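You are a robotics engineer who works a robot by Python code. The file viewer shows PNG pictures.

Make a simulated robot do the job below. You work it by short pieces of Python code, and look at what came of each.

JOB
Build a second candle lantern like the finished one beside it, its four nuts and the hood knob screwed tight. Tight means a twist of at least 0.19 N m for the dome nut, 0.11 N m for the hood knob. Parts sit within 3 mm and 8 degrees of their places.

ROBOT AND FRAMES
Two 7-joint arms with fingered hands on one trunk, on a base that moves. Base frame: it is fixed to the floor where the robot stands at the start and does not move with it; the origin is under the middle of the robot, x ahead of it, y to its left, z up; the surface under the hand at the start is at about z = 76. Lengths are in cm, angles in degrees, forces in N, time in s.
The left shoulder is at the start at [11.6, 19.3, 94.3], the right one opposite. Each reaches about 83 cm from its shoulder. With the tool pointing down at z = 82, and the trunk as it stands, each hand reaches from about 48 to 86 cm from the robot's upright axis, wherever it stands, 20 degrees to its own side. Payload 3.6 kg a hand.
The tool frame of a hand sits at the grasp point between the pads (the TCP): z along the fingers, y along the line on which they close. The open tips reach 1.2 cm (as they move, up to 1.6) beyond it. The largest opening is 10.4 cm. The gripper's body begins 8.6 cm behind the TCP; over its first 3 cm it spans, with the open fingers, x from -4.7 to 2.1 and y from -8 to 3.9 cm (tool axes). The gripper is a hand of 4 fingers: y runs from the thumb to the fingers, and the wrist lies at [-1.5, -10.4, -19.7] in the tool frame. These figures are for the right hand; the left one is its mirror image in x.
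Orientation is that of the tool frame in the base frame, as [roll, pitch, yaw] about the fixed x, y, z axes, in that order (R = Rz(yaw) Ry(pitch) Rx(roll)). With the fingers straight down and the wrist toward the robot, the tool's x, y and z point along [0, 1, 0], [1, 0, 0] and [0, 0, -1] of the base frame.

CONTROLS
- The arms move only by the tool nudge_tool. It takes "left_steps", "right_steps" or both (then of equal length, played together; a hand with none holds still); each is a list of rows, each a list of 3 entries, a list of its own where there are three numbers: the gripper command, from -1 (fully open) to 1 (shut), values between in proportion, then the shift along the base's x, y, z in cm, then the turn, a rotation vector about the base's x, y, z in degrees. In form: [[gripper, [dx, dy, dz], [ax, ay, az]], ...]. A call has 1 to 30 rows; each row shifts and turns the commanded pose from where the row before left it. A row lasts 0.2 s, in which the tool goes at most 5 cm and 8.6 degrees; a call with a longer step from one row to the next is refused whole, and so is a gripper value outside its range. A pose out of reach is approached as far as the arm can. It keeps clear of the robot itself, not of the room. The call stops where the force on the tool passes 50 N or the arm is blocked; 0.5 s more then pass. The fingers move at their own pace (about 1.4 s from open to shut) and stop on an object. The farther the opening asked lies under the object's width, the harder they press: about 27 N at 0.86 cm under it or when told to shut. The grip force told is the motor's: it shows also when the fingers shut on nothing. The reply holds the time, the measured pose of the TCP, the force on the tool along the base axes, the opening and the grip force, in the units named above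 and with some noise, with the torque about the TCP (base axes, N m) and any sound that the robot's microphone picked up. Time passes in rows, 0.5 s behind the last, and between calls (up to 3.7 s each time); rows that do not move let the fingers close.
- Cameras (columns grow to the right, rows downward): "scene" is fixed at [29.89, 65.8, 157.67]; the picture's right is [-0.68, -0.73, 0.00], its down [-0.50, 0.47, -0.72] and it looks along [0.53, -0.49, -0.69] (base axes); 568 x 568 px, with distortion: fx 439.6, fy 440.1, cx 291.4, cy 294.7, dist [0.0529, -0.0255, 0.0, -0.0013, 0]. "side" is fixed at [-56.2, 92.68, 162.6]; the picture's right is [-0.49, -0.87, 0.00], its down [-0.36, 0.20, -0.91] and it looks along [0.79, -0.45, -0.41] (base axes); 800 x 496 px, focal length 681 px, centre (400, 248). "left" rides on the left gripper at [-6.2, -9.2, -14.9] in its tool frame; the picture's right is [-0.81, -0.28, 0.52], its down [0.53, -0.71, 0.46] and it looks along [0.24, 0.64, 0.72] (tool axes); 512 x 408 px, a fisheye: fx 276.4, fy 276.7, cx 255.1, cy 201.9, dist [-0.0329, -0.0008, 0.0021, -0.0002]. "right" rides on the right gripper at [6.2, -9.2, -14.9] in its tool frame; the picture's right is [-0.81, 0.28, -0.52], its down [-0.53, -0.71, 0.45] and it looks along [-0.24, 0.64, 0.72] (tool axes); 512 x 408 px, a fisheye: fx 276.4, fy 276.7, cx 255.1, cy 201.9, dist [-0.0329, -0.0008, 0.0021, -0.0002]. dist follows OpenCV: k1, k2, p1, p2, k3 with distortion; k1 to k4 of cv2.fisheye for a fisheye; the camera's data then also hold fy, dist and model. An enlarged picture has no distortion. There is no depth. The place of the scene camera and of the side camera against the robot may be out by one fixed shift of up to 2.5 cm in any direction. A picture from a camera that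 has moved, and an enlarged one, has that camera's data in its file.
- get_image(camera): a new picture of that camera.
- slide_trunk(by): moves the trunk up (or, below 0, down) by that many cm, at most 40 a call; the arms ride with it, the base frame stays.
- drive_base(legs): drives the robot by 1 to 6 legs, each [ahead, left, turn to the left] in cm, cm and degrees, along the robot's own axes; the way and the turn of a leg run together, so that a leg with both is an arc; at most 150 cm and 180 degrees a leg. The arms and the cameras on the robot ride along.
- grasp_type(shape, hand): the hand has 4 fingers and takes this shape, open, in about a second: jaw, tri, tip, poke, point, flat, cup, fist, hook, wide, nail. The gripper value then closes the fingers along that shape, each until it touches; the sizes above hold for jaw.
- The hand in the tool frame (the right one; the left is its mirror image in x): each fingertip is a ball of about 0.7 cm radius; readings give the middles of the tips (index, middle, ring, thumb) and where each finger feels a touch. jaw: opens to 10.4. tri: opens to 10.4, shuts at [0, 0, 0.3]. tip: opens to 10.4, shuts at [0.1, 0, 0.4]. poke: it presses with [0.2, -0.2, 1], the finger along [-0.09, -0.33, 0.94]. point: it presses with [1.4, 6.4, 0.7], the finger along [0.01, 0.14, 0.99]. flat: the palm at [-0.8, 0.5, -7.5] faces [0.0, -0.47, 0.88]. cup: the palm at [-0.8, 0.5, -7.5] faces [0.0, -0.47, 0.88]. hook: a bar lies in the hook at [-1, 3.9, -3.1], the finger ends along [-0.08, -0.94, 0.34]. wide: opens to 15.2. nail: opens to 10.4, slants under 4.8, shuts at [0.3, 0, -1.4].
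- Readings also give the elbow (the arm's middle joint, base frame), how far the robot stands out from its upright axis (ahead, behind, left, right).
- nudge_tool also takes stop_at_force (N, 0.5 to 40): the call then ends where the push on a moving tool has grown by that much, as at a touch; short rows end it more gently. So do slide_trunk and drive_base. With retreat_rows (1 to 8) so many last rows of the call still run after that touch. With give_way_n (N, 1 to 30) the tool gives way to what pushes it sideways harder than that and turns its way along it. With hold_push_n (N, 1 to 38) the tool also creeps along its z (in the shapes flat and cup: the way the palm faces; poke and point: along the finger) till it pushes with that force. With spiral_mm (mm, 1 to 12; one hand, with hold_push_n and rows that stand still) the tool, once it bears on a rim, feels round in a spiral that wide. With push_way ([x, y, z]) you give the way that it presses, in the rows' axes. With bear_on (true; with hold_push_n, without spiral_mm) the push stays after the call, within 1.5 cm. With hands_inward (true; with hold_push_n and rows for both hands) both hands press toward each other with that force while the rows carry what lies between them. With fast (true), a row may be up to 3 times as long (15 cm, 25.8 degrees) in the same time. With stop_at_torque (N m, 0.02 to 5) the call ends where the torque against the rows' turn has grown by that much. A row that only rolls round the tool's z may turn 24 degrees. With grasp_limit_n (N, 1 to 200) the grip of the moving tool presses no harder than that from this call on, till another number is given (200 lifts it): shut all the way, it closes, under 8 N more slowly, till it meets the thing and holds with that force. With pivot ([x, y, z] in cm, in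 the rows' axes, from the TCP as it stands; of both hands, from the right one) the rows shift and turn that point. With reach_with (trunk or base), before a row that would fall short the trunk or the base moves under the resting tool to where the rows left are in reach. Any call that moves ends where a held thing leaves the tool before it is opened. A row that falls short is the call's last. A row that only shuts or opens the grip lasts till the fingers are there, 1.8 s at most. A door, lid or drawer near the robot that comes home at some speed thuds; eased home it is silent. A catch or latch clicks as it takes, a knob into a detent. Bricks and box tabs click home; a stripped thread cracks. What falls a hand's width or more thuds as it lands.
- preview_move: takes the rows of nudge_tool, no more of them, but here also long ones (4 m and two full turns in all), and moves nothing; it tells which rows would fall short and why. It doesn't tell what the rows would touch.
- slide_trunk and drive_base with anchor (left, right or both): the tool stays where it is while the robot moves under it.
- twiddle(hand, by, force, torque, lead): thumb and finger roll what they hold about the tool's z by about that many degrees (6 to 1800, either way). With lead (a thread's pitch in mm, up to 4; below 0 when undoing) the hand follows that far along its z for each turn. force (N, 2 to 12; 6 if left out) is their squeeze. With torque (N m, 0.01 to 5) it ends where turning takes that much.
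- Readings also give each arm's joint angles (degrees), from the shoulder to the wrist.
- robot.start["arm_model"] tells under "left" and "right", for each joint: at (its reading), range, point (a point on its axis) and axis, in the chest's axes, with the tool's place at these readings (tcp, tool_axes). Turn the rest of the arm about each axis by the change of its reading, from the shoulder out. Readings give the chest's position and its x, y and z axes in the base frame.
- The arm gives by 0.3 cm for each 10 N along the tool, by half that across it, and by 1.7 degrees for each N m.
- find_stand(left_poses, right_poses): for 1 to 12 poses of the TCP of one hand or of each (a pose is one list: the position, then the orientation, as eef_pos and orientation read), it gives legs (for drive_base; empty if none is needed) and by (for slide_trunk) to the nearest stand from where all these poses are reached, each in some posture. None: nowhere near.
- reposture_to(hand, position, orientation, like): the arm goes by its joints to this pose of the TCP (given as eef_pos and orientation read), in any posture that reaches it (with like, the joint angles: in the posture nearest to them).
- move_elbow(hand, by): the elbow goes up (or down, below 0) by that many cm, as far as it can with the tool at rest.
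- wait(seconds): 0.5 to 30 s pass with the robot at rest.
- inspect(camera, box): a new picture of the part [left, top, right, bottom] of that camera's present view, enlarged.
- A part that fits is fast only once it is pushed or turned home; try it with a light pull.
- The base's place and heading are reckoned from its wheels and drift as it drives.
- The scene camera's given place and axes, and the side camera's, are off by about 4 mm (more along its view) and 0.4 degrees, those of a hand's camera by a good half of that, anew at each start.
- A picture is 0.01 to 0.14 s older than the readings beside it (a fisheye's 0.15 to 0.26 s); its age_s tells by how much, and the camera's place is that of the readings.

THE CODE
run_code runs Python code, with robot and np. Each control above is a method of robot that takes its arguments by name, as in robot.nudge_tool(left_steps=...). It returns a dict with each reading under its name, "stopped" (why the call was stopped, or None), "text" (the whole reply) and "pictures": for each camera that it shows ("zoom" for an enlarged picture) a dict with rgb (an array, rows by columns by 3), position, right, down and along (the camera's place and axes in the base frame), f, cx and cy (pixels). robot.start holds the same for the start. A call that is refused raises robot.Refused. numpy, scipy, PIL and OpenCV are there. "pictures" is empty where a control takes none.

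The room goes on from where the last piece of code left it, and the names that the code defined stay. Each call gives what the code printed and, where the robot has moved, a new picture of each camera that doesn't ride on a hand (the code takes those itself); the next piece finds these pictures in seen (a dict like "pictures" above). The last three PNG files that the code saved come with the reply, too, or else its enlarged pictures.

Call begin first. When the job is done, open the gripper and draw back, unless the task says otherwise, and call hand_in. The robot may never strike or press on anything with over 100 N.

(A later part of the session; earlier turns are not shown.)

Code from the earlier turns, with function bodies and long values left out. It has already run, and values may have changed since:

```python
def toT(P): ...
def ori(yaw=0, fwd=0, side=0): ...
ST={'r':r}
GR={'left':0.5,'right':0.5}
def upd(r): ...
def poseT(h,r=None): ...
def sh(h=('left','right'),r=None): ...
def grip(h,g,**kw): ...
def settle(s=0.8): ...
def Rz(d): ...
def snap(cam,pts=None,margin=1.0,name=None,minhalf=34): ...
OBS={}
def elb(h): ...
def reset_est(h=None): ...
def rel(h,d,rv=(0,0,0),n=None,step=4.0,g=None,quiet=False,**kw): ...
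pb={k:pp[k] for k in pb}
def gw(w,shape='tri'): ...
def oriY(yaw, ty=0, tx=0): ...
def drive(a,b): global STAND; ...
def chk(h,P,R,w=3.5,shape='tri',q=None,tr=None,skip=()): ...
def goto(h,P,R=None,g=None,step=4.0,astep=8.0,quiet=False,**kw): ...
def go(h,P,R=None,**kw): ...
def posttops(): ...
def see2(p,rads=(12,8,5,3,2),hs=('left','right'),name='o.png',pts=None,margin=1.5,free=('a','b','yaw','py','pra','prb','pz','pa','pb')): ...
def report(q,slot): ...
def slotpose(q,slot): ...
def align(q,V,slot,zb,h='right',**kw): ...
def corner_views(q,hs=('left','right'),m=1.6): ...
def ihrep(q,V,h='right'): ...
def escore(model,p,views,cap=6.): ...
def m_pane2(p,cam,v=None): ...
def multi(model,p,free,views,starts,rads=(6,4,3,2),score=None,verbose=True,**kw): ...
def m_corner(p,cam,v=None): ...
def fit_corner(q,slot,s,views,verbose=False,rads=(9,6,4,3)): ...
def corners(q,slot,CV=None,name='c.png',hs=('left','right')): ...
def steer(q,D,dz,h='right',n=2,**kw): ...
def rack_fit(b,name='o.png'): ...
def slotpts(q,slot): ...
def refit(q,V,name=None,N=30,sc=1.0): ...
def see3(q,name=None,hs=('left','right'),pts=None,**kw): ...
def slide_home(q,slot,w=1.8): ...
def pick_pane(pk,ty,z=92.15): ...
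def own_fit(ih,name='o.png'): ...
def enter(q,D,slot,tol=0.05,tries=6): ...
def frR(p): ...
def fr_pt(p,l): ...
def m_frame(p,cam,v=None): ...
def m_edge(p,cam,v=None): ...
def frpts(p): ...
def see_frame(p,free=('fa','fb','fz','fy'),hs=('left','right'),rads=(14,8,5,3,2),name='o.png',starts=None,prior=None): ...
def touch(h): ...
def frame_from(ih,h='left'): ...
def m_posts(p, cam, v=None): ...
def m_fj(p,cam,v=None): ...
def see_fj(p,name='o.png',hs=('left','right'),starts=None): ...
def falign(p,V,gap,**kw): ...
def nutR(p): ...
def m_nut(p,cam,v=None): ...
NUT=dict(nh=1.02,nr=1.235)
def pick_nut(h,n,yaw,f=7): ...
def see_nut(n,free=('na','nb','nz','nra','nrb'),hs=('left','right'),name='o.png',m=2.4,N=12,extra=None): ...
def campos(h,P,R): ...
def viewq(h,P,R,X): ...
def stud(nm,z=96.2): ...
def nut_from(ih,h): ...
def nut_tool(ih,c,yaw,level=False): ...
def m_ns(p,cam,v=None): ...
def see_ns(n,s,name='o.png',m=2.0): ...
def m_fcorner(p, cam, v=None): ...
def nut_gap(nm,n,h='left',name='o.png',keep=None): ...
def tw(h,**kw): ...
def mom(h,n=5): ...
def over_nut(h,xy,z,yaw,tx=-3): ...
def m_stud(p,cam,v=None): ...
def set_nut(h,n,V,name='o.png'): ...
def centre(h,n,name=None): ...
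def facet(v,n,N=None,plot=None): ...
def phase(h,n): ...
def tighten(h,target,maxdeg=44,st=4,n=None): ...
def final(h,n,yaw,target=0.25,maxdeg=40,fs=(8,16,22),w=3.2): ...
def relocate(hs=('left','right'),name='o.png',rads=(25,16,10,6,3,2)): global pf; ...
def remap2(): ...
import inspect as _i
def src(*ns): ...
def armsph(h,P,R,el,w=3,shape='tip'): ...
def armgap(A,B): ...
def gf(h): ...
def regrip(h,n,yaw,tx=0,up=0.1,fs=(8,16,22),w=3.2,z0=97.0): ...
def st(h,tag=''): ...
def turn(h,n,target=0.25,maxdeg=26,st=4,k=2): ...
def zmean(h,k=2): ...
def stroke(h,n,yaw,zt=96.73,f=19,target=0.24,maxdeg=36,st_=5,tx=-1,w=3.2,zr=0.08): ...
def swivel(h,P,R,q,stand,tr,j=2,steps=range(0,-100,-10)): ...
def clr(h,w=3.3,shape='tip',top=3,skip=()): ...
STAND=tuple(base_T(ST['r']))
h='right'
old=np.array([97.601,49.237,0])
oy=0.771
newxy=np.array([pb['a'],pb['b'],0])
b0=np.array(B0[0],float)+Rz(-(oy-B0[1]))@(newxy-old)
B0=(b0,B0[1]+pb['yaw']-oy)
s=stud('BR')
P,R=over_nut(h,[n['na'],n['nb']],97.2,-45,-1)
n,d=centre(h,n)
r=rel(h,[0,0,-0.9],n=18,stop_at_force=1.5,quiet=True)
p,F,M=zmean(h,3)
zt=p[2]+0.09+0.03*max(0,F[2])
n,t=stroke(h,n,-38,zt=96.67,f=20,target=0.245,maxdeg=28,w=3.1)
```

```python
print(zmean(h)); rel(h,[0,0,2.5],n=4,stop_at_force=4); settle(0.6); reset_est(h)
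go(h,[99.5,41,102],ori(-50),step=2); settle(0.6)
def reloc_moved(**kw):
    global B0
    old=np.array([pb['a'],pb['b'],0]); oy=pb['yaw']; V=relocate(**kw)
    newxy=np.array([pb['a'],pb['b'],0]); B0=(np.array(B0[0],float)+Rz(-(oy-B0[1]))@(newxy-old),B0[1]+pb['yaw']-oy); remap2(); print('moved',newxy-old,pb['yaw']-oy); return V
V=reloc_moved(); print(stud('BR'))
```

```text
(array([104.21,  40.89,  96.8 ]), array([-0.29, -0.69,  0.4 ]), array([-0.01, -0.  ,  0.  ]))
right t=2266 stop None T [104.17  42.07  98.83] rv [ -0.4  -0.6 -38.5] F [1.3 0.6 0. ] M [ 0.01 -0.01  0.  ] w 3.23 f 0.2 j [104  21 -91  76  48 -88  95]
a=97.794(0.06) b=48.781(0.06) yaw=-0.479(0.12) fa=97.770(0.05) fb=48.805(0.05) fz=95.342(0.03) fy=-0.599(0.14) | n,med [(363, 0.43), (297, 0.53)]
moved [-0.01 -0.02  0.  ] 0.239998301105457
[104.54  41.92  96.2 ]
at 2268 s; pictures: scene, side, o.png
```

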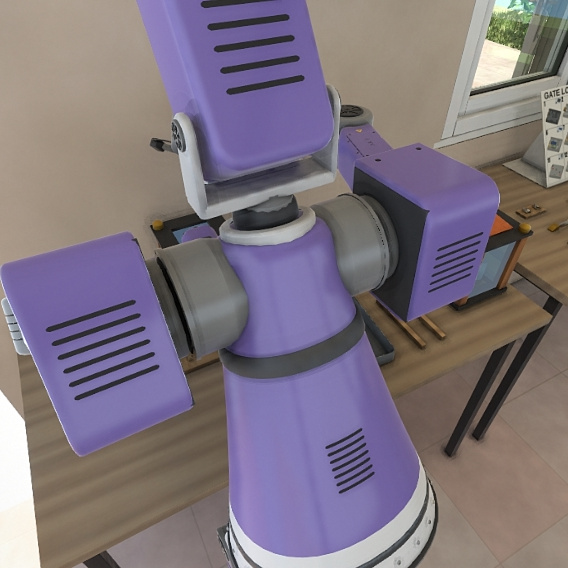

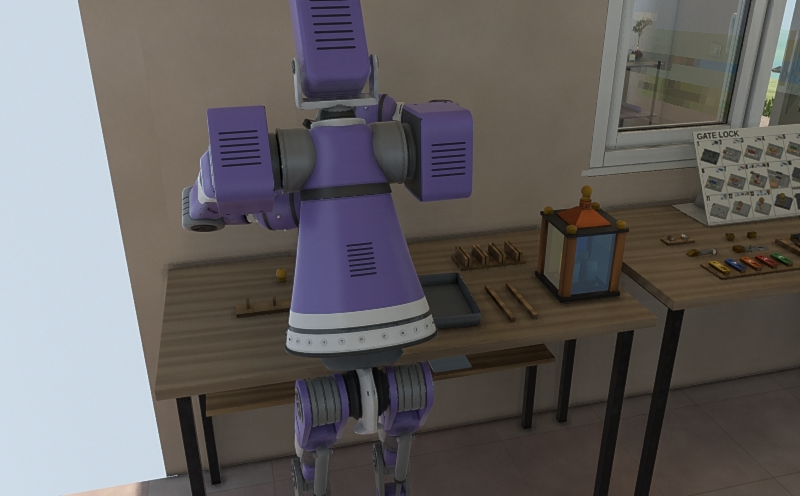

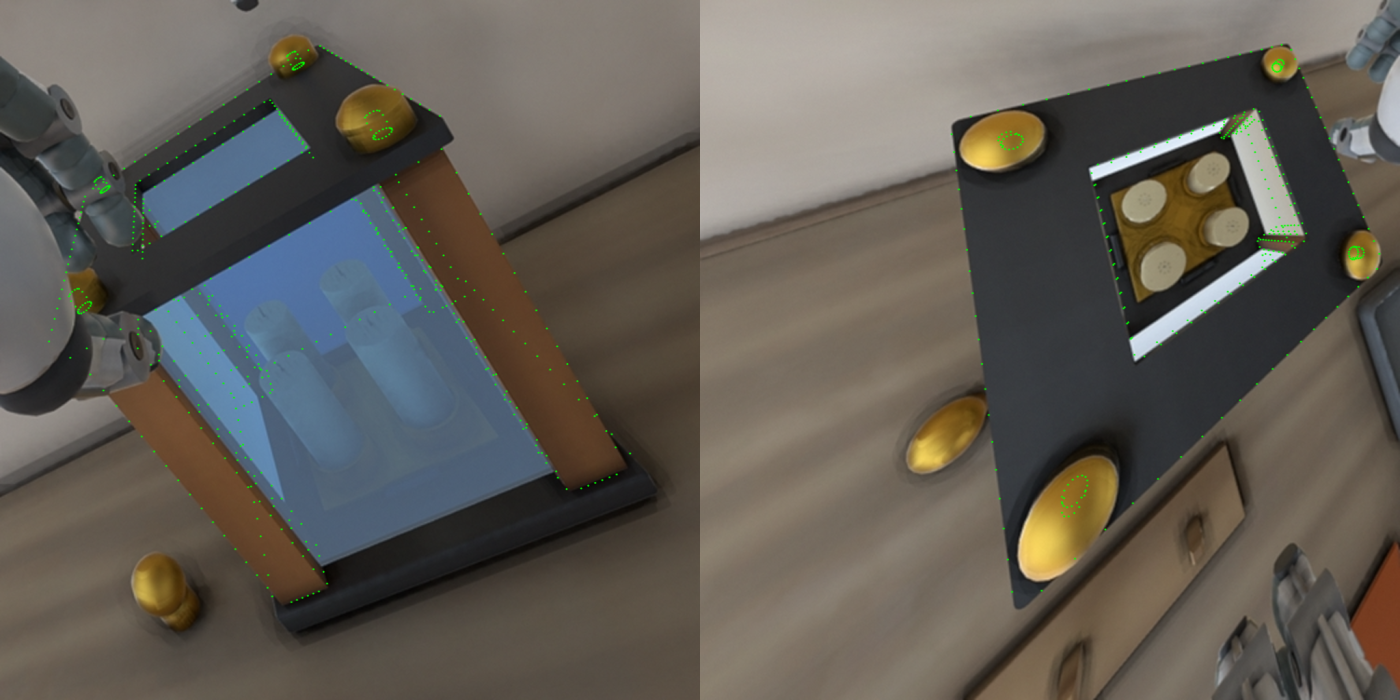

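```python
def seat_grip(h,n,yaw,zt,f=20,tx=-1,w=3.1):
    grip(h,gw(w)); settle(0.5)
    if poseT(h)[0][2]<zt+0.35: rel(h,[0,0,0.5],n=2,quiet=True); settle(0.6)
    reset_est(h)
    P,R=over_nut(h,[n['na'],n['nb']],zt+0.4,yaw,tx); r=goto(h,P,R,astep=6,step=1,quiet=True); settle(0.8); print('phase before',phase(h,n),zmean(h)[:2])
    n,d=centre(h,n); z=zmean(h)[0][2]; rel(h,d*0.7+[0,0,zt+0.06-z],n=4,quiet=True); p0,F,_=zmean(h); print('open',p0,F)
    if np.linalg.norm(F)>2: print('contact while open'); return n,False
    if abs(p0[2]-zt)>0.03: rel(h,[0,0,zt-p0[2]],n=1,quiet=True); p0,F,_=zmean(h); print('open',p0,F)
    if np.linalg.norm(F)>2: print('contact while open'); return n,False
    for ff in (7,13,f):
        grip(h,1,grasp_limit_n=ff); F,T=st(h,str(ff)); tips=ST['r'][h+'_fingertips']
        if not T or not T[0] or not T[1] or not T[3] or np.linalg.norm(F)>4.5 or max(T[i][2] for i in(0,1,3))>0.75 or abs(tips[3][0])>0.35: grip(h,gw(w)); print('bad grip'); return n,False
    return n,True
def turn2(h,n,zt,target=0.245,maxdeg=28,st_=5,zr=0.08,w=3.1):
    p0,F,_=zmean(h); p=p0.copy(); p0[2]=zt; tot=0; last=0; best=0
    while tot<maxdeg:
        s_=st_ if last<target-0.04 else st_*0.7
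        dz=0
        if p[2]<zt-zr and F[2]>-1.0: dz=0.04
        if p[2]>zt+0.03 or F[2]<-2: dz=-0.04
        r=rel(h,[0,0,dz],[0,0,-s_],n=2,quiet=True,stop_at_torque=0.2); tot+=s_; m0=toT(r[h+'_moment'])[2]; z1=poseT(h)[0]
        p,F,M=zmean(h); p=(2*p+z1)/3; last=M[2]; T=touch(h); best=max(best,last); th=ST['r'][h+'_fingertips'][3]
        print('%.0f deg  Mz %.3f (%.2f) F'%(tot,M[2],m0),F.round(1),'g',gf(h),'dp',(p-p0).round(2),T and [T[i] for i in(0,1,3)],'th',th,'ph',phase(h,n),r['stopped'] or '',[l for l in (r['text']+'\n'+ST['r']['text']).split('\n') if 'sound' in l or 'heard' in l])
        if M[2]>target or not T or not T[0] or np.linalg.norm(F)>7 or (best>0.12 and last<best-0.07) or abs(th[0])>0.5: break
    grip(h,gw(w)); settle(0.5); print('released, phase',phase(h,n)); return best
n=dict(n,na=104.38,nb=41.98,nz=95.45)
P,R=over_nut(h,[n['na'],n['nb']],99.0,-40,-1); go(h,P,R,step=1.5)
n,ok=seat_grip(h,n,-40,96.72)
v=snap('left',[stud('BR',96.0)],2.6,name='a.png')
```

```text
phase before 10.5(0.008,162) (array([104.39,  41.9 ,  97.06]), array([-0.37, -0.15,  0.  ]))
score 1.96 {'na': 104.39, 'nb': 42.01, 'nz': 95.47}
nut in tool [ 0.15 -0.1   0.87] shift [-0.03  0.2   0.  ]
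open [104.46  42.02  96.85] [-0.1  -0.03 -0.3 ]
open [104.43  42.01  96.71] [0.26 0.38 0.45]
7 g 7.1 w 1.52 [-0.5 -2.2 -0.4] [-0.03 -0.01 -0.03] [[0.87, 1.09, 0.35], [-0.51, 1.14, 0.76], None, [0.05, -1.17, 0.26]] [104.39  41.84  96.61] [[0.92, 1.24, 0.34], [-0.88, 1.31, 0.31], [0.0, -1.55, 0.3]]
bad grip
at 2281 s; pictures: scene, side, a.png
```

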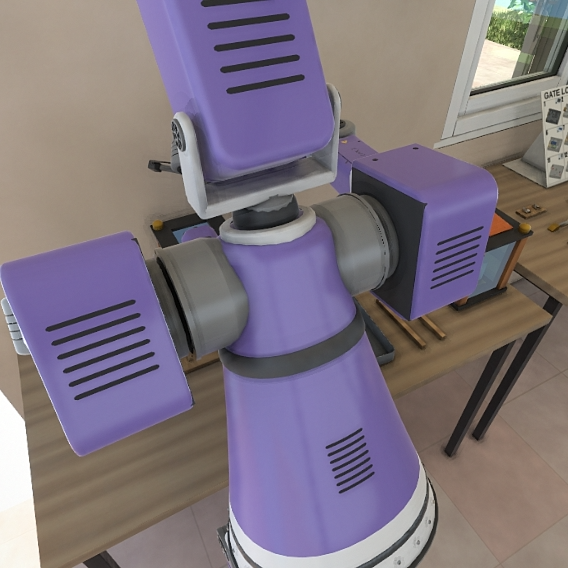

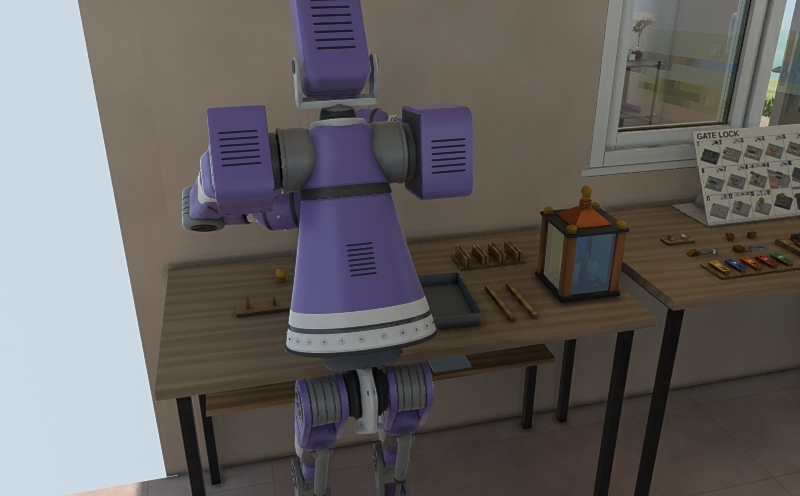

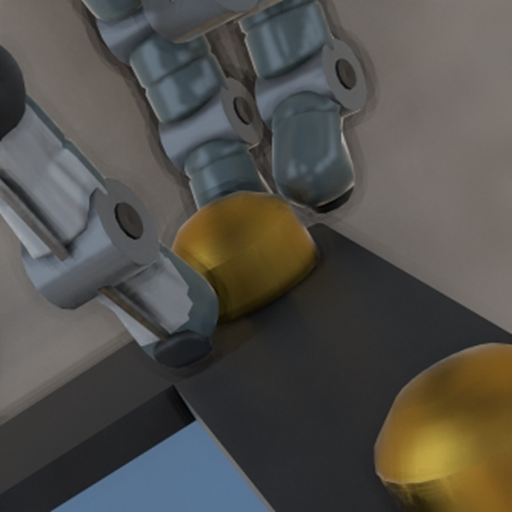

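```python
exec(_i.getsource(seat_grip).replace("max(T[i][2] for i in(0,1,3))>0.75","max(T[i][2] for i in(0,3))>0.58 or T[1][2]>0.95"))
n,ok=seat_grip(h,n,-40,96.73,f=18)
if ok: t=turn2(h,n,96.70,maxdeg=25)
```

```text
phase before 9.5(0.009,162) (array([104.49,  41.99,  97.25]), array([ 0.28, -0.08, -0.6 ]))
score 1.94 {'na': 104.46, 'nb': 42.0, 'nz': 95.47}
nut in tool [ 0.06 -0.    0.98] shift [-0.02  0.06  0.  ]
open [104.52  42.15  96.82] [0.31 0.18 0.15]
open [104.4   42.13  96.73] [ 0.03 -0.1   0.  ]
7 g 6.7 w 1.76 [ 1.4 -0.9  0.5] [-0.   -0.03 -0.02] [[0.81, 0.92, 0.48], [-0.64, 1.14, 0.2], None, [-0.06, -1.17, 0.2]] [104.43  42.09  96.7 ] [[0.99, 1.46, 0.49], [-0.76, 1.49, 0.39], [0.07, -1.78, 0.28]]
13 g 13.0 w 1.59 [ 1.6 -0.9  0.4] [-0.01 -0.03 -0.03] [[0.77, 1.11, 0.42], [-0.56, 1.21, 0.17], None, [-0.05, -1.21, 0.17]] [104.55  42.16  96.5 ] [[0.93, 1.52, 0.54], [-0.94, 1.51, 0.37], [0.05, -1.69, 0.35]]
18 g 17.9 w 1.55 [1.6 0.6 0.1] [ 0.02 -0.03  0.  ] [[0.73, 1.18, 0.39], [-0.68, 1.04, 0.19], None, [0.0, -1.2, 0.26]] [104.56  42.2   96.45] [[1.04, 1.37, 0.4], [-0.94, 1.51, 0.37], [0.03, -1.55, 0.27]]
5 deg  Mz 0.020 (-0.04) F [ 2.  -0.3 -0.2] g 18.2 dp [-0.12  0.09  0.05] [[0.76, 0.98, 0.46], [-0.68, 1.12, 0.19], [-0.15, -1.11, 0.22]] th [-0.12, -1.55, 0.18] ph 10.5(0.005,97)  []
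10 deg  Mz 0.105 (0.13) F [3.8 1.  0.4] g 17.8 dp [-0.1   0.03  0.01] [[0.66, 1.09, 0.35], [-0.48, 1.13, 0.73], [0.02, -1.2, 0.23]] th [-0.11, -1.38, 0.17] ph 7.5(0.003,94)  []
15 deg  Mz 0.025 (0.05) F [-1.1 -2.5  0.6] g 17.9 dp [-0.1  -0.19 -0.12] [[0.9, 0.98, 0.4], [-0.63, 1.02, 1.0], [-0.14, -1.24, 0.18]] th [-0.06, -1.43, 0.15] ph 7.0(0.003,90)  []
20 deg  Mz 0.130 (0.21) F [-0.3 -0.6 -2.4] g 18.1 dp [-0.08 -0.21 -0.09] [[0.71, 1.01, 0.29], [-0.5, 0.97, 1.19], [0.03, -1.27, 0.21]] th [0.04, -1.35, 0.28] ph 10.8(0.004,83)  []
25 deg  Mz 0.055 (0.14) F [4.2 1.6 0.2] g 18.4 dp [-0.07 -0.13 -0.05] [[0.6, 1.0, 0.63], [-0.49, 1.18, 1.07], [0.29, -1.18, 0.06]] th [0.27, -1.22, 0.21] ph 9.5(0.004,62)  []
released, phase 10.2(0.004,150)
at 2309 s; pictures: scene, side, 3532_zoom.png, 3537_zoom.png, 3541_zoom.png
```

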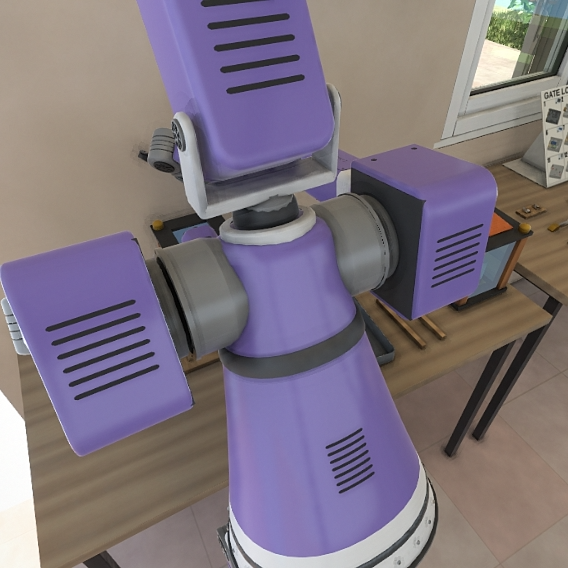

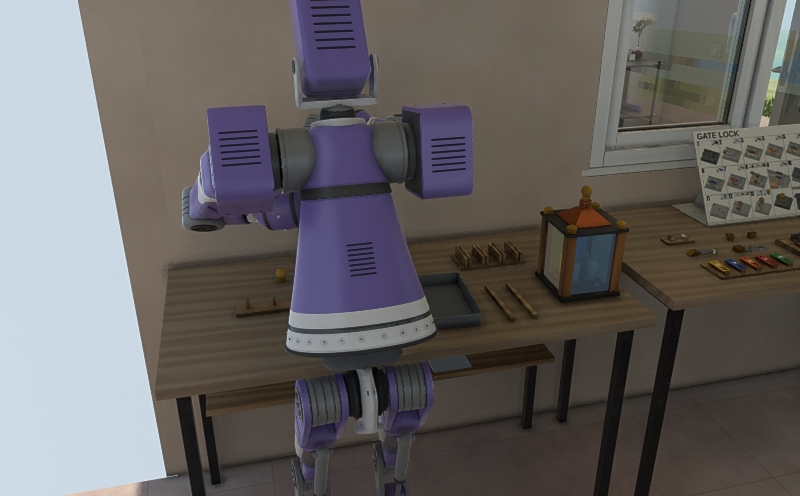

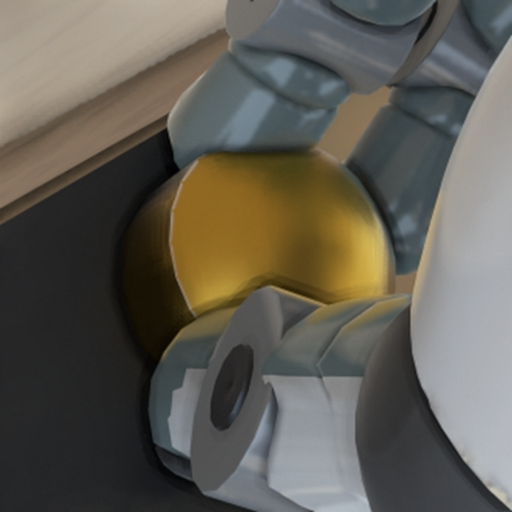

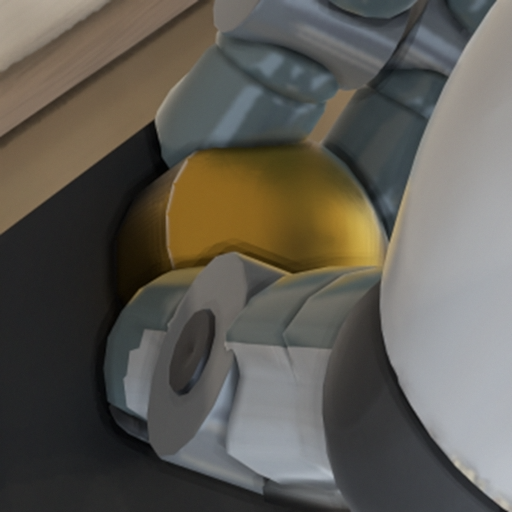

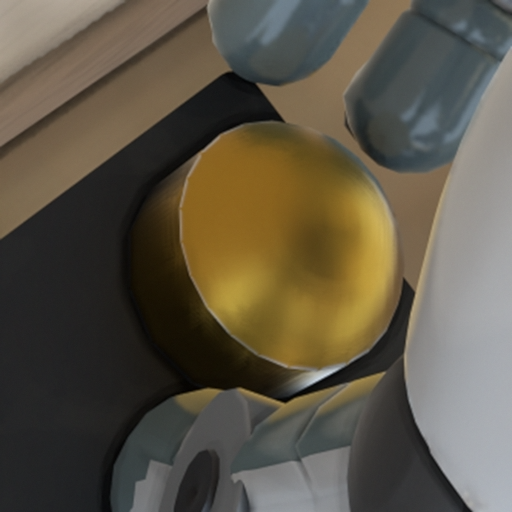

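```python
rel('right',[0,0,3],n=4,stop_at_force=4,quiet=True); go('right',[97,42,104],ori(-40),step=2.5); go('right',[90,40,106],ori(10,10,0))
go('left',[84,62,102],ori(0,20,0)); go('left',[90,70,105],ori(10,0,0))
print(elb('left'),elb('right'),clr('left',2,'tri'),clr('right',3,'tri'))
drive(41.5,30); print(STAND); sh('left'); sh('right'); print(elb('left'),elb('right'),clr('left',2,'tri'),clr('right',3,'tri'))
go('left',[91,60,105],ori(-35,5,-8)); go('right',[92,27,105],ori(45,0,12)); settle(0.6)
V=relocate(); print(stud('BR'))
```

```text
[ 67.73  95.22 117.18] [ 65.18  10.33 123.79] [(13.9, 'rodFL', 24), (14.4, 'wall', 30), (14.6, 'top', 24)] [(7.7, 'rodFR', 23), (9.4, 'top', 23), (13.3, 'rodBR', 28)]
drive None [41.11 29.49 -0.1 ]
(np.float64(41.121792228013646), np.float64(29.547223286733328), -0.09999999999999964)
left t=2321 stop None T [ 90.11  46.24 105.06] rv [-0.   0.2 10.6] F [0.6 0.1 0.2] M [ 0.01 -0.03 -0.02] w 2.13 f 0.0 j [ 88  50 -63 124  46 -98  73]
right t=2321 stop None T [ 90.1   16.28 106.12] rv [-0.9 -9.8 10.2] F [-0.1 -0.4 -0.3] M [ 0.    0.02 -0.02] w 3.36 f 0.2 j [108  56 -89 130  45 -72  70]
[ 67.56  70.74 117.23] [ 65.75 -13.64 123.67] [(7.1, 'rodFR', 24), (8.6, 'top', 24), (9.5, 'rodFL', 28)] [(12.7, 'modeltop', 40), (13.5, 'wall', 30), (19.2, 'modelhood', 40)]
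a=97.888(0.06) b=48.600(0.06) yaw=-0.534(0.08) fa=97.943(0.05) fb=48.597(0.06) fz=95.338(0.03) fy=-0.940(0.12) | n,med [(415, 0.53), (460, 0.52)]
[104.62  41.74  96.2 ]
at 2325 s; pictures: scene, side, o.png
```

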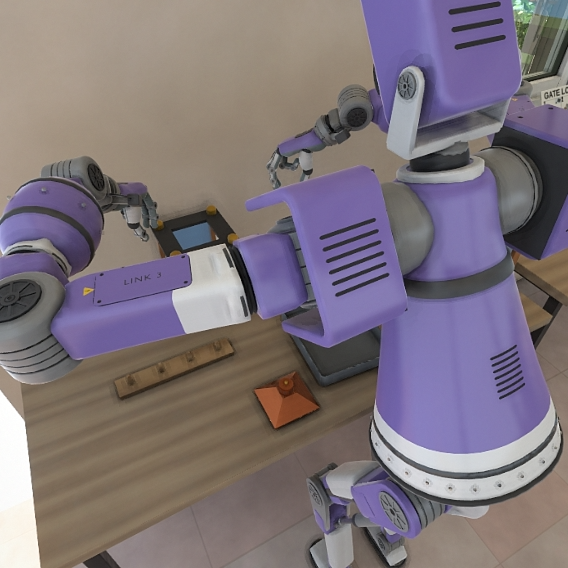

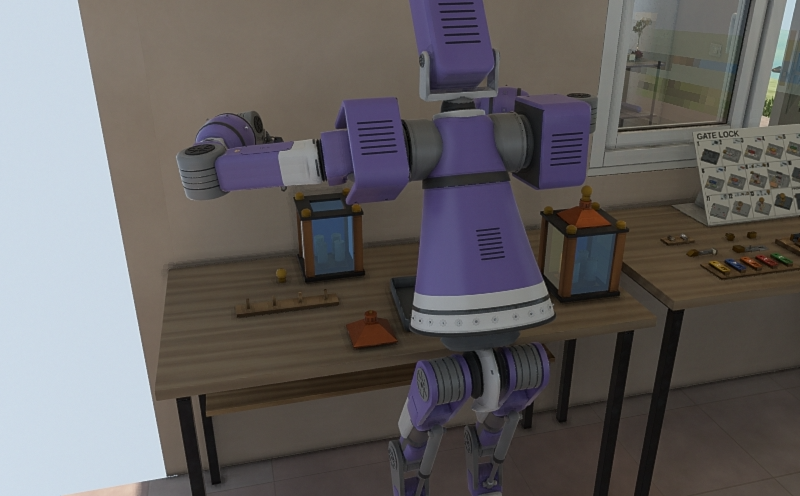

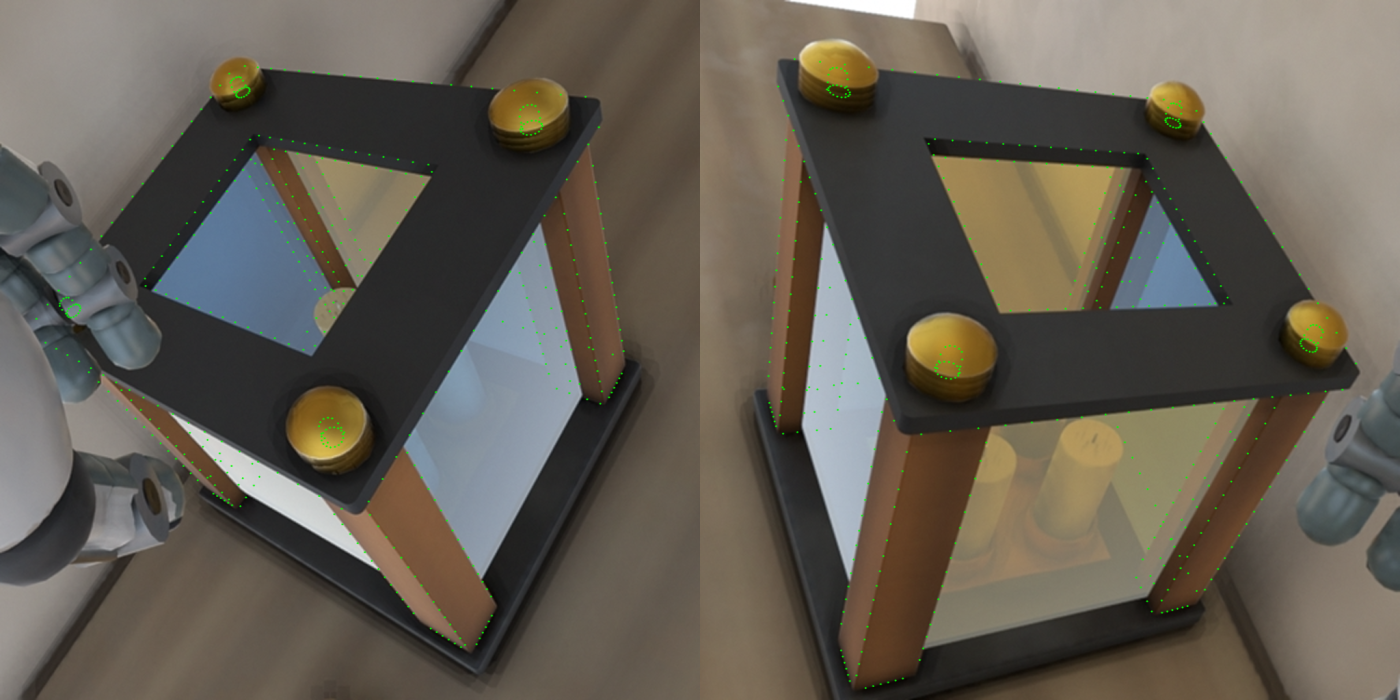

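```python
h='left'
go('right',[85,26,102],ori(15,20,0)); print(clr('right',3,'tri')); go('right',[83.5,33,99],ori(0,35,0),step=2.5); print(clr('right',3,'tri'),elb('right'))
grip(h,gw(3.2)); go(h,[97,46,104],ori(25)); go(h,[100,43,103],ori(60),astep=6)
s=stud('BR'); n=dict(NUT,na=s[0],nb=s[1],nz=95.38,nra=0,nrb=0)
P,R=over_nut(h,[n['na'],n['nb']],99.0,62,-1); print(chk(h,P,R,3.2,'tri')); go(h,P,R,step=1.2,stop_at_force=3); settle(0.6); sh(h)
n,V=see_nut(n,name='o.png',m=2.4); print(n); n=dict(n,nra=0,nrb=0)
for y in(68,65,40,35): print(y,chk(h,[n['na'],n['nb'],96.8],oriY(y,0,-1),3.1,'tri',skip=('rodBR','top')))
```

```text
[(7.6, 'modeltop', 40), (13.5, 'rodFR', 24), (13.6, 'modelhood', 40)]
[(7.7, 'rodFR', 24), (7.9, 'top', 24), (11.0, 'model', 40)] [ 73.72   4.55 110.52]
(0.0, [97, 11, -78, 59, 37, -103, 104], [(0.9, 'rodBR', 24), (1.5, 'wall', 26), (2.6, 'top', 28)])
left t=2336 stop None T [104.46  41.67  98.96] rv [ 0.2 -1.  61.6] F [ 0.4  0.6 -0.2] M [ 0.01 -0.02 -0.02] w 3.28 f 0.1 j [  99   13  -81   63   41 -103  106]
score 1.93 {'na': 104.69, 'nb': 41.73, 'nz': 95.39, 'nra': -0.6, 'nrb': 0.66}
{'nra': np.float64(-0.597773959543738), 'nrb': np.float64(0.6574614375595188), 'nh': 1.02, 'nr': 1.235, 'na': np.float64(104.69492432586324), 'nb': np.float64(41.72587550782897), 'nz': np.float64(95.38835647749853)}
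68 (0.0, [97, 8, -81, 52, 40, -101, 109], [(0.5, 'wall', 0), (7.1, 'rodBL', 30), (9.8, 'rodFR', 33)])
65 (0.0, [97, 9, -81, 55, 40, -100, 107], [(1.2, 'wall', 0), (7.1, 'rodBL', 30), (9.8, 'rodFR', 33)])
40 (0.0, [97, 20, -83, 72, 39, -89, 93], [(0.5, 'wall', 26), (8.3, 'rodBL', 30), (9.2, 'rodFR', 22)])
35 (0.01, [97, 22, -84, 75, 40, -87, 89], [(0.2, 'wall', 30), (8.7, 'rodBL', 30), (9.0, 'rodFR', 22)])
at 2336 s; pictures: scene, side, o.png
```

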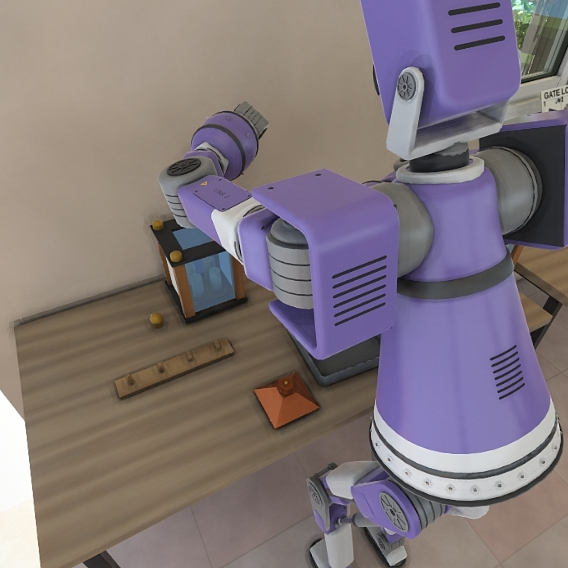

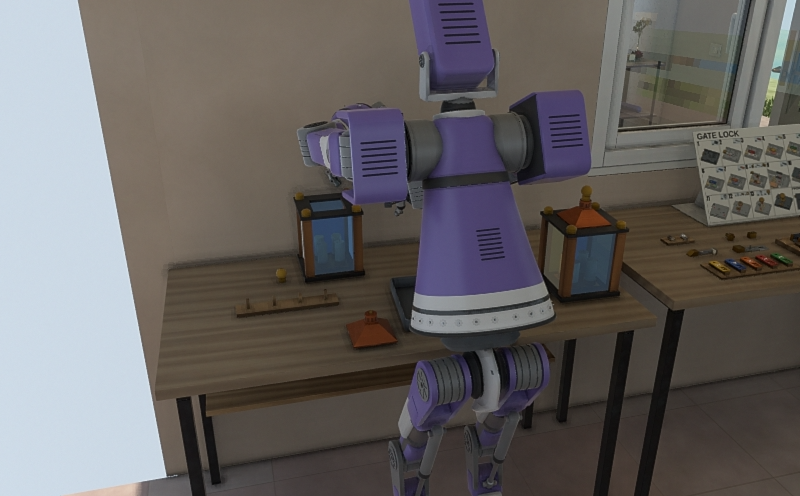

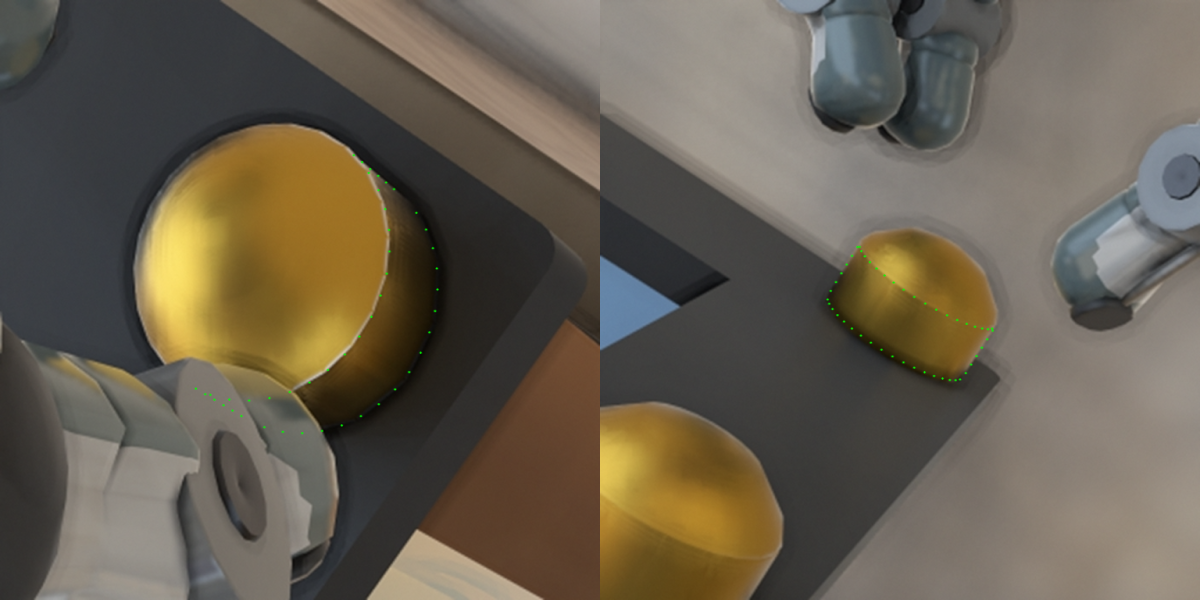

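```python
n,ok=seat_grip(h,n,64,96.73,f=20)
if ok: t=turn2(h,n,96.71,maxdeg=25,w=2.9)
```

```text
phase before 9.5(0.005,162) (array([104.72,  41.78,  97.12]), array([0.61, 0.05, 0.05]))
score 2.01 {'na': 104.74, 'nb': 41.8, 'nz': 95.35}
nut in tool [ 0.04 -0.05  1.  ] shift [-0.11 -0.09  0.  ]
open [104.64  41.77  96.75] [0.07 0.33 0.15]
7 g 7.3 w 1.65 [ 0.3 -0.3  0.1] [-0.01 -0.02  0.02] [[-0.6, 0.97, 0.31], [0.56, 1.06, 0.26], None, [0.07, -1.29, 0.26]] [104.64  41.79  96.71] [[-0.88, 1.44, 0.41], [0.8, 1.41, 0.45], [0.03, -1.86, 0.32]]
13 g 12.9 w 1.62 [ 1.8 -1.6  0.6] [-0.03  0.   -0.03] [[-0.61, 1.0, 0.29], [0.65, 1.15, 0.33], None, [-0.01, -1.31, 0.21]] [104.65  41.77  96.68] [[-0.89, 1.32, 0.39], [0.88, 1.46, 0.34], [0.03, -1.86, 0.32]]
20 g 19.8 w 1.5 [ 2.2 -2.4  0.2] [-0.01 -0.01 -0.03] [[-0.61, 1.03, 0.25], [0.68, 1.1, 0.2], None, [0.04, -1.27, 0.24]] [104.63  41.75  96.65] [[-0.89, 1.32, 0.39], [0.97, 1.35, 0.27], [0.05, -1.73, 0.24]]
5 deg  Mz 0.055 (0.04) F [ 1.2 -2.2  0.4] g 19.9 dp [-0.05  0.05 -0.05] [[-0.73, 1.01, 0.35], [0.64, 0.94, 0.33], [-0.12, -1.23, 0.22]] th [-0.11, -1.75, 0.24] ph 11.8(0.006,87)  []
10 deg  Mz 0.160 (0.11) F [-1.7 -1.2 -0.6] g 19.8 dp [-0.07  0.07  0.09] [[-0.69, 0.96, 0.33], [0.59, 1.12, 0.39], [-0.05, -1.29, 0.18]] th [-0.21, -1.74, 0.31] ph 8.5(0.008,86)  []
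15 deg  Mz 0.125 (0.11) F [ 1.5 -3.1 -0.4] g 20.2 dp [ 0.02 -0.01 -0.04] [[-0.69, 0.89, 0.34], [0.69, 1.01, 0.26], [0.04, -1.2, 0.12]] th [-0.12, -1.65, 0.36] ph 9.8(0.006,84)  []
20 deg  Mz 0.170 (0.19) F [ 1.5 -3.3 -0.2] g 20.4 dp [ 0.09 -0.05 -0.08] [[-0.63, 0.89, 0.4], [0.75, 1.02, 0.32], [0.0, -1.32, 0.14]] th [-0.12, -1.65, 0.36] ph 10.2(0.003,82)  []
25 deg  Mz 0.230 (0.20) F [ 2.1 -4.2  0.3] g 19.4 dp [ 0.11 -0.08 -0.07] [[-0.72, 0.88, 0.4], [0.6, 1.04, 0.88], [0.2, -1.33, 0.18]] th [0.11, -1.5, 0.17] ph 9.2(0.003,78)  []
released, phase 9.8(0.006,161)
at 2361 s; pictures: scene, side, 3630_zoom.png, 3635_zoom.png, 3639_zoom.png
```

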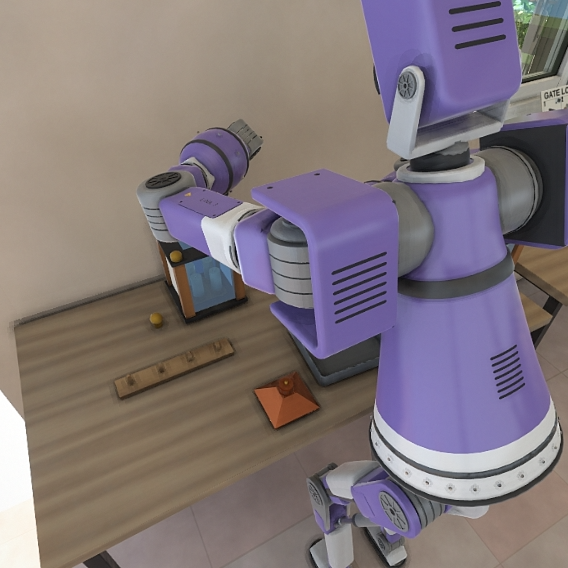

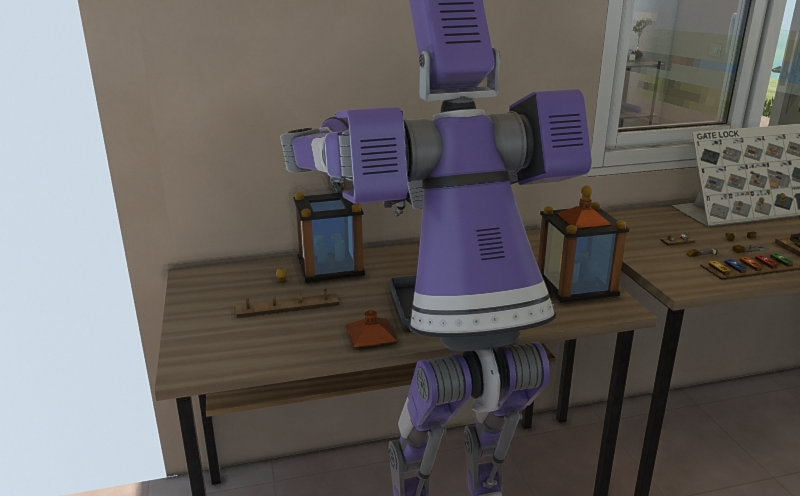

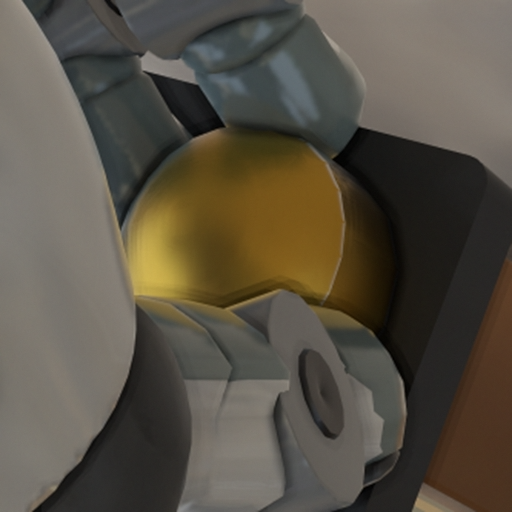

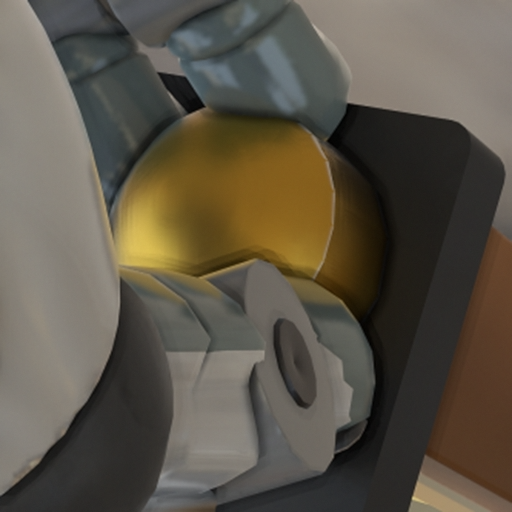

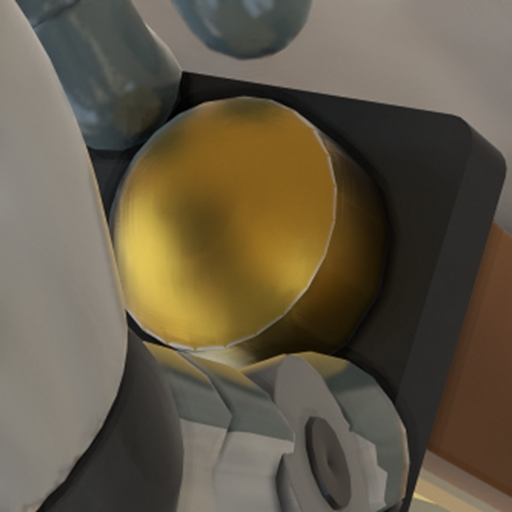

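```python
n,ok=seat_grip(h,n,65,96.75,f=21)
if ok: t=turn2(h,n,96.72,target=0.265,maxdeg=29,w=2.9)
```

```text
phase before 9.0(0.007,144) (array([104.75,  42.01,  97.11]), array([ 0.1 , -0.39, -0.05]))
score 1.89 {'na': 104.69, 'nb': 41.82, 'nz': 95.36}
nut in tool [-0.   -0.18  0.94] shift [-0.13 -0.23  0.  ]
open [104.67  41.88  96.93] [-0.03  0.51  0.05]
open [104.77  41.82  96.68] [-0.02 -0.52  0.35]
7 g 5.3 w 1.39 [-1.7  0.3  0. ] [0.08 0.01 0.01] [[-0.79, 0.89, 0.17], [0.61, 0.97, 1.07], None, [0.04, -1.35, 0.12]] [104.54  41.84  96.66] [[-0.82, 1.12, 0.31], [1.02, 1.32, 0.35], [0.0, -1.49, 0.27]]
bad grip
at 2376 s; pictures: scene, side, 3649_zoom.png, 3653_zoom.png, 3655_zoom.png
```

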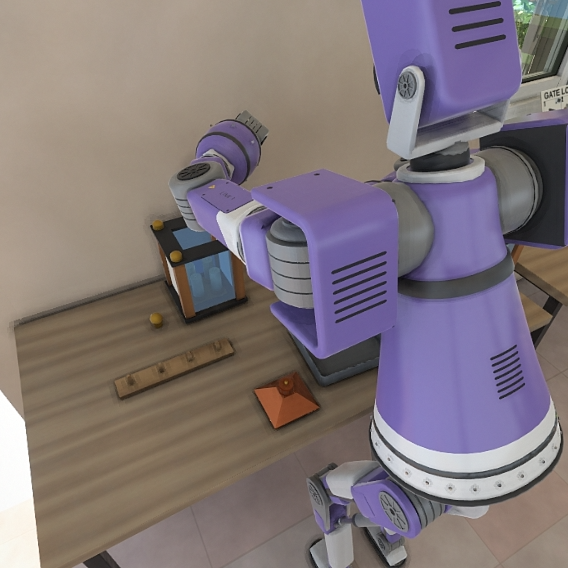

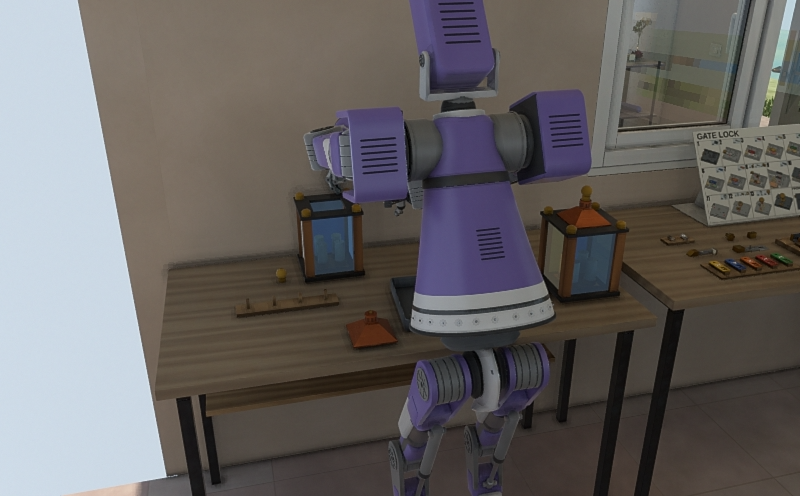

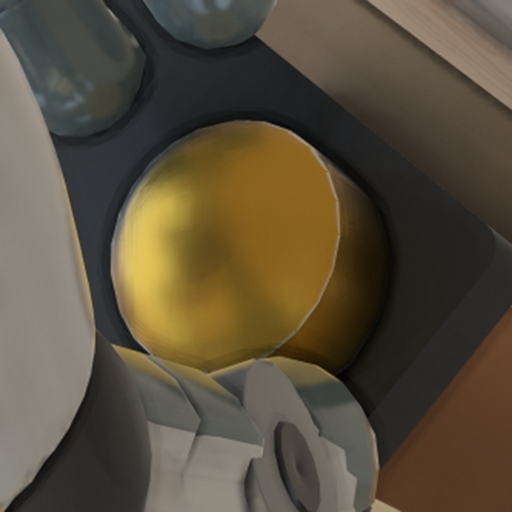

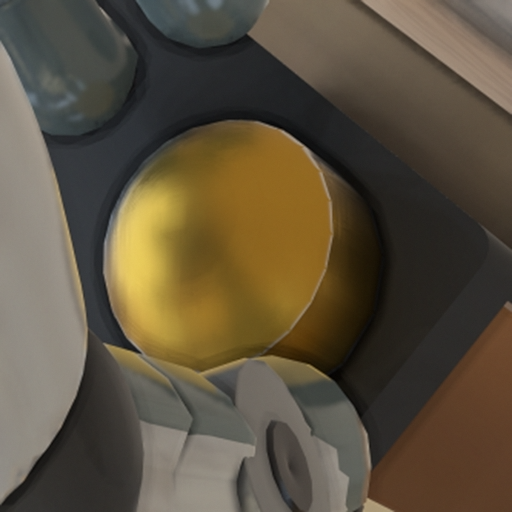

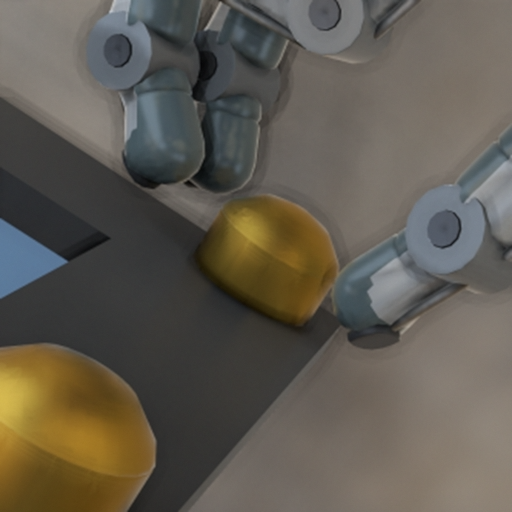

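```python
def seat_grip(h,n,yaw,zt,f=20,tx=-1,w=3.1):
    grip(h,gw(w)); settle(0.5)
    if poseT(h)[0][2]<zt+0.2: rel(h,[0,0,0.35],n=2,quiet=True); settle(0.6)
    reset_est(h)
    P,R=over_nut(h,[n['na'],n['nb']],zt+0.3,yaw,tx); r=goto(h,P,R,astep=6,step=1,quiet=True); settle(0.8); print('phase before',phase(h,n),zmean(h)[:2])
    for it in range(4):
        n,d=centre(h,n); p0,F,_=zmean(h); print('open',p0,F.round(1))
        if np.linalg.norm(F)>2: print('contact while open'); return n,False
        if np.linalg.norm(d)<0.09 and abs(p0[2]-zt)<0.045: break
        rel(h,d*0.8+[0,0,(zt-p0[2])*0.85],n=3,quiet=True); settle(0.5)
    for ff in (7,13,f):
        grip(h,1,grasp_limit_n=ff); F,T=st(h,str(ff)); tips=ST['r'][h+'_fingertips']
        if not T or not T[0] or not T[1] or not T[3] or np.linalg.norm(F)>4.5 or max(T[i][2] for i in(0,3))>0.58 or T[1][2]>0.8 or abs(tips[3][0])>0.35: grip(h,gw(w)); print('bad grip'); return n,False
    return n,True
n,ok=seat_grip(h,n,65,96.73,f=21)
if ok: t=turn2(h,n,96.70,target=0.265,maxdeg=29,w=2.9)
```

```text
phase before 11.2(0.006,162) (array([104.6 ,  41.82,  96.97]), array([-0.2 , -0.83,  0.55]))
score 2.05 {'na': 104.69, 'nb': 41.75, 'nz': 95.39}
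nut in tool [-0.01 -0.07  0.81] shift [-0.07 -0.13  0.  ]
open [104.6   41.82  96.97] [-0.3 -0.1  0.1]
score 2.06 {'na': 104.66, 'nb': 41.75, 'nz': 95.4}
nut in tool [-0.04 -0.    0.65] shift [-0.02 -0.08  0.  ]
open [104.51  41.74  96.83] [ 0.3 -0.6  0.5]
score 2.11 {'na': 104.73, 'nb': 41.76, 'nz': 95.38}
nut in tool [0.06 0.1  0.56] shift [-0.06  0.05  0.  ]
open [104.64  41.64  96.83] [-0.2 -0.2  0.7]
score 2.13 {'na': 104.71, 'nb': 41.73, 'nz': 95.4}
nut in tool [-0.    0.11  0.52] shift [-0.    0.04  0.  ]
open [104.59  41.61  96.73] [-0.4 -0.4 -0.5]
7 g 4.7 w 1.43 [ 1.9  0.8 -0.4] [ 0.01 -0.02 -0.02] [[-0.76, 1.0, 0.26], [0.53, 1.21, 1.03], None, [0.0, -1.17, 0.14]] [104.66  41.68  96.78] [[-0.89, 1.05, 0.38], [0.93, 1.39, 0.33], [-0.06, -1.48, 0.35]]
bad grip
at 2392 s; pictures: scene, side, 3699_zoom.png, 3705_zoom.png, 3707_zoom.png
```

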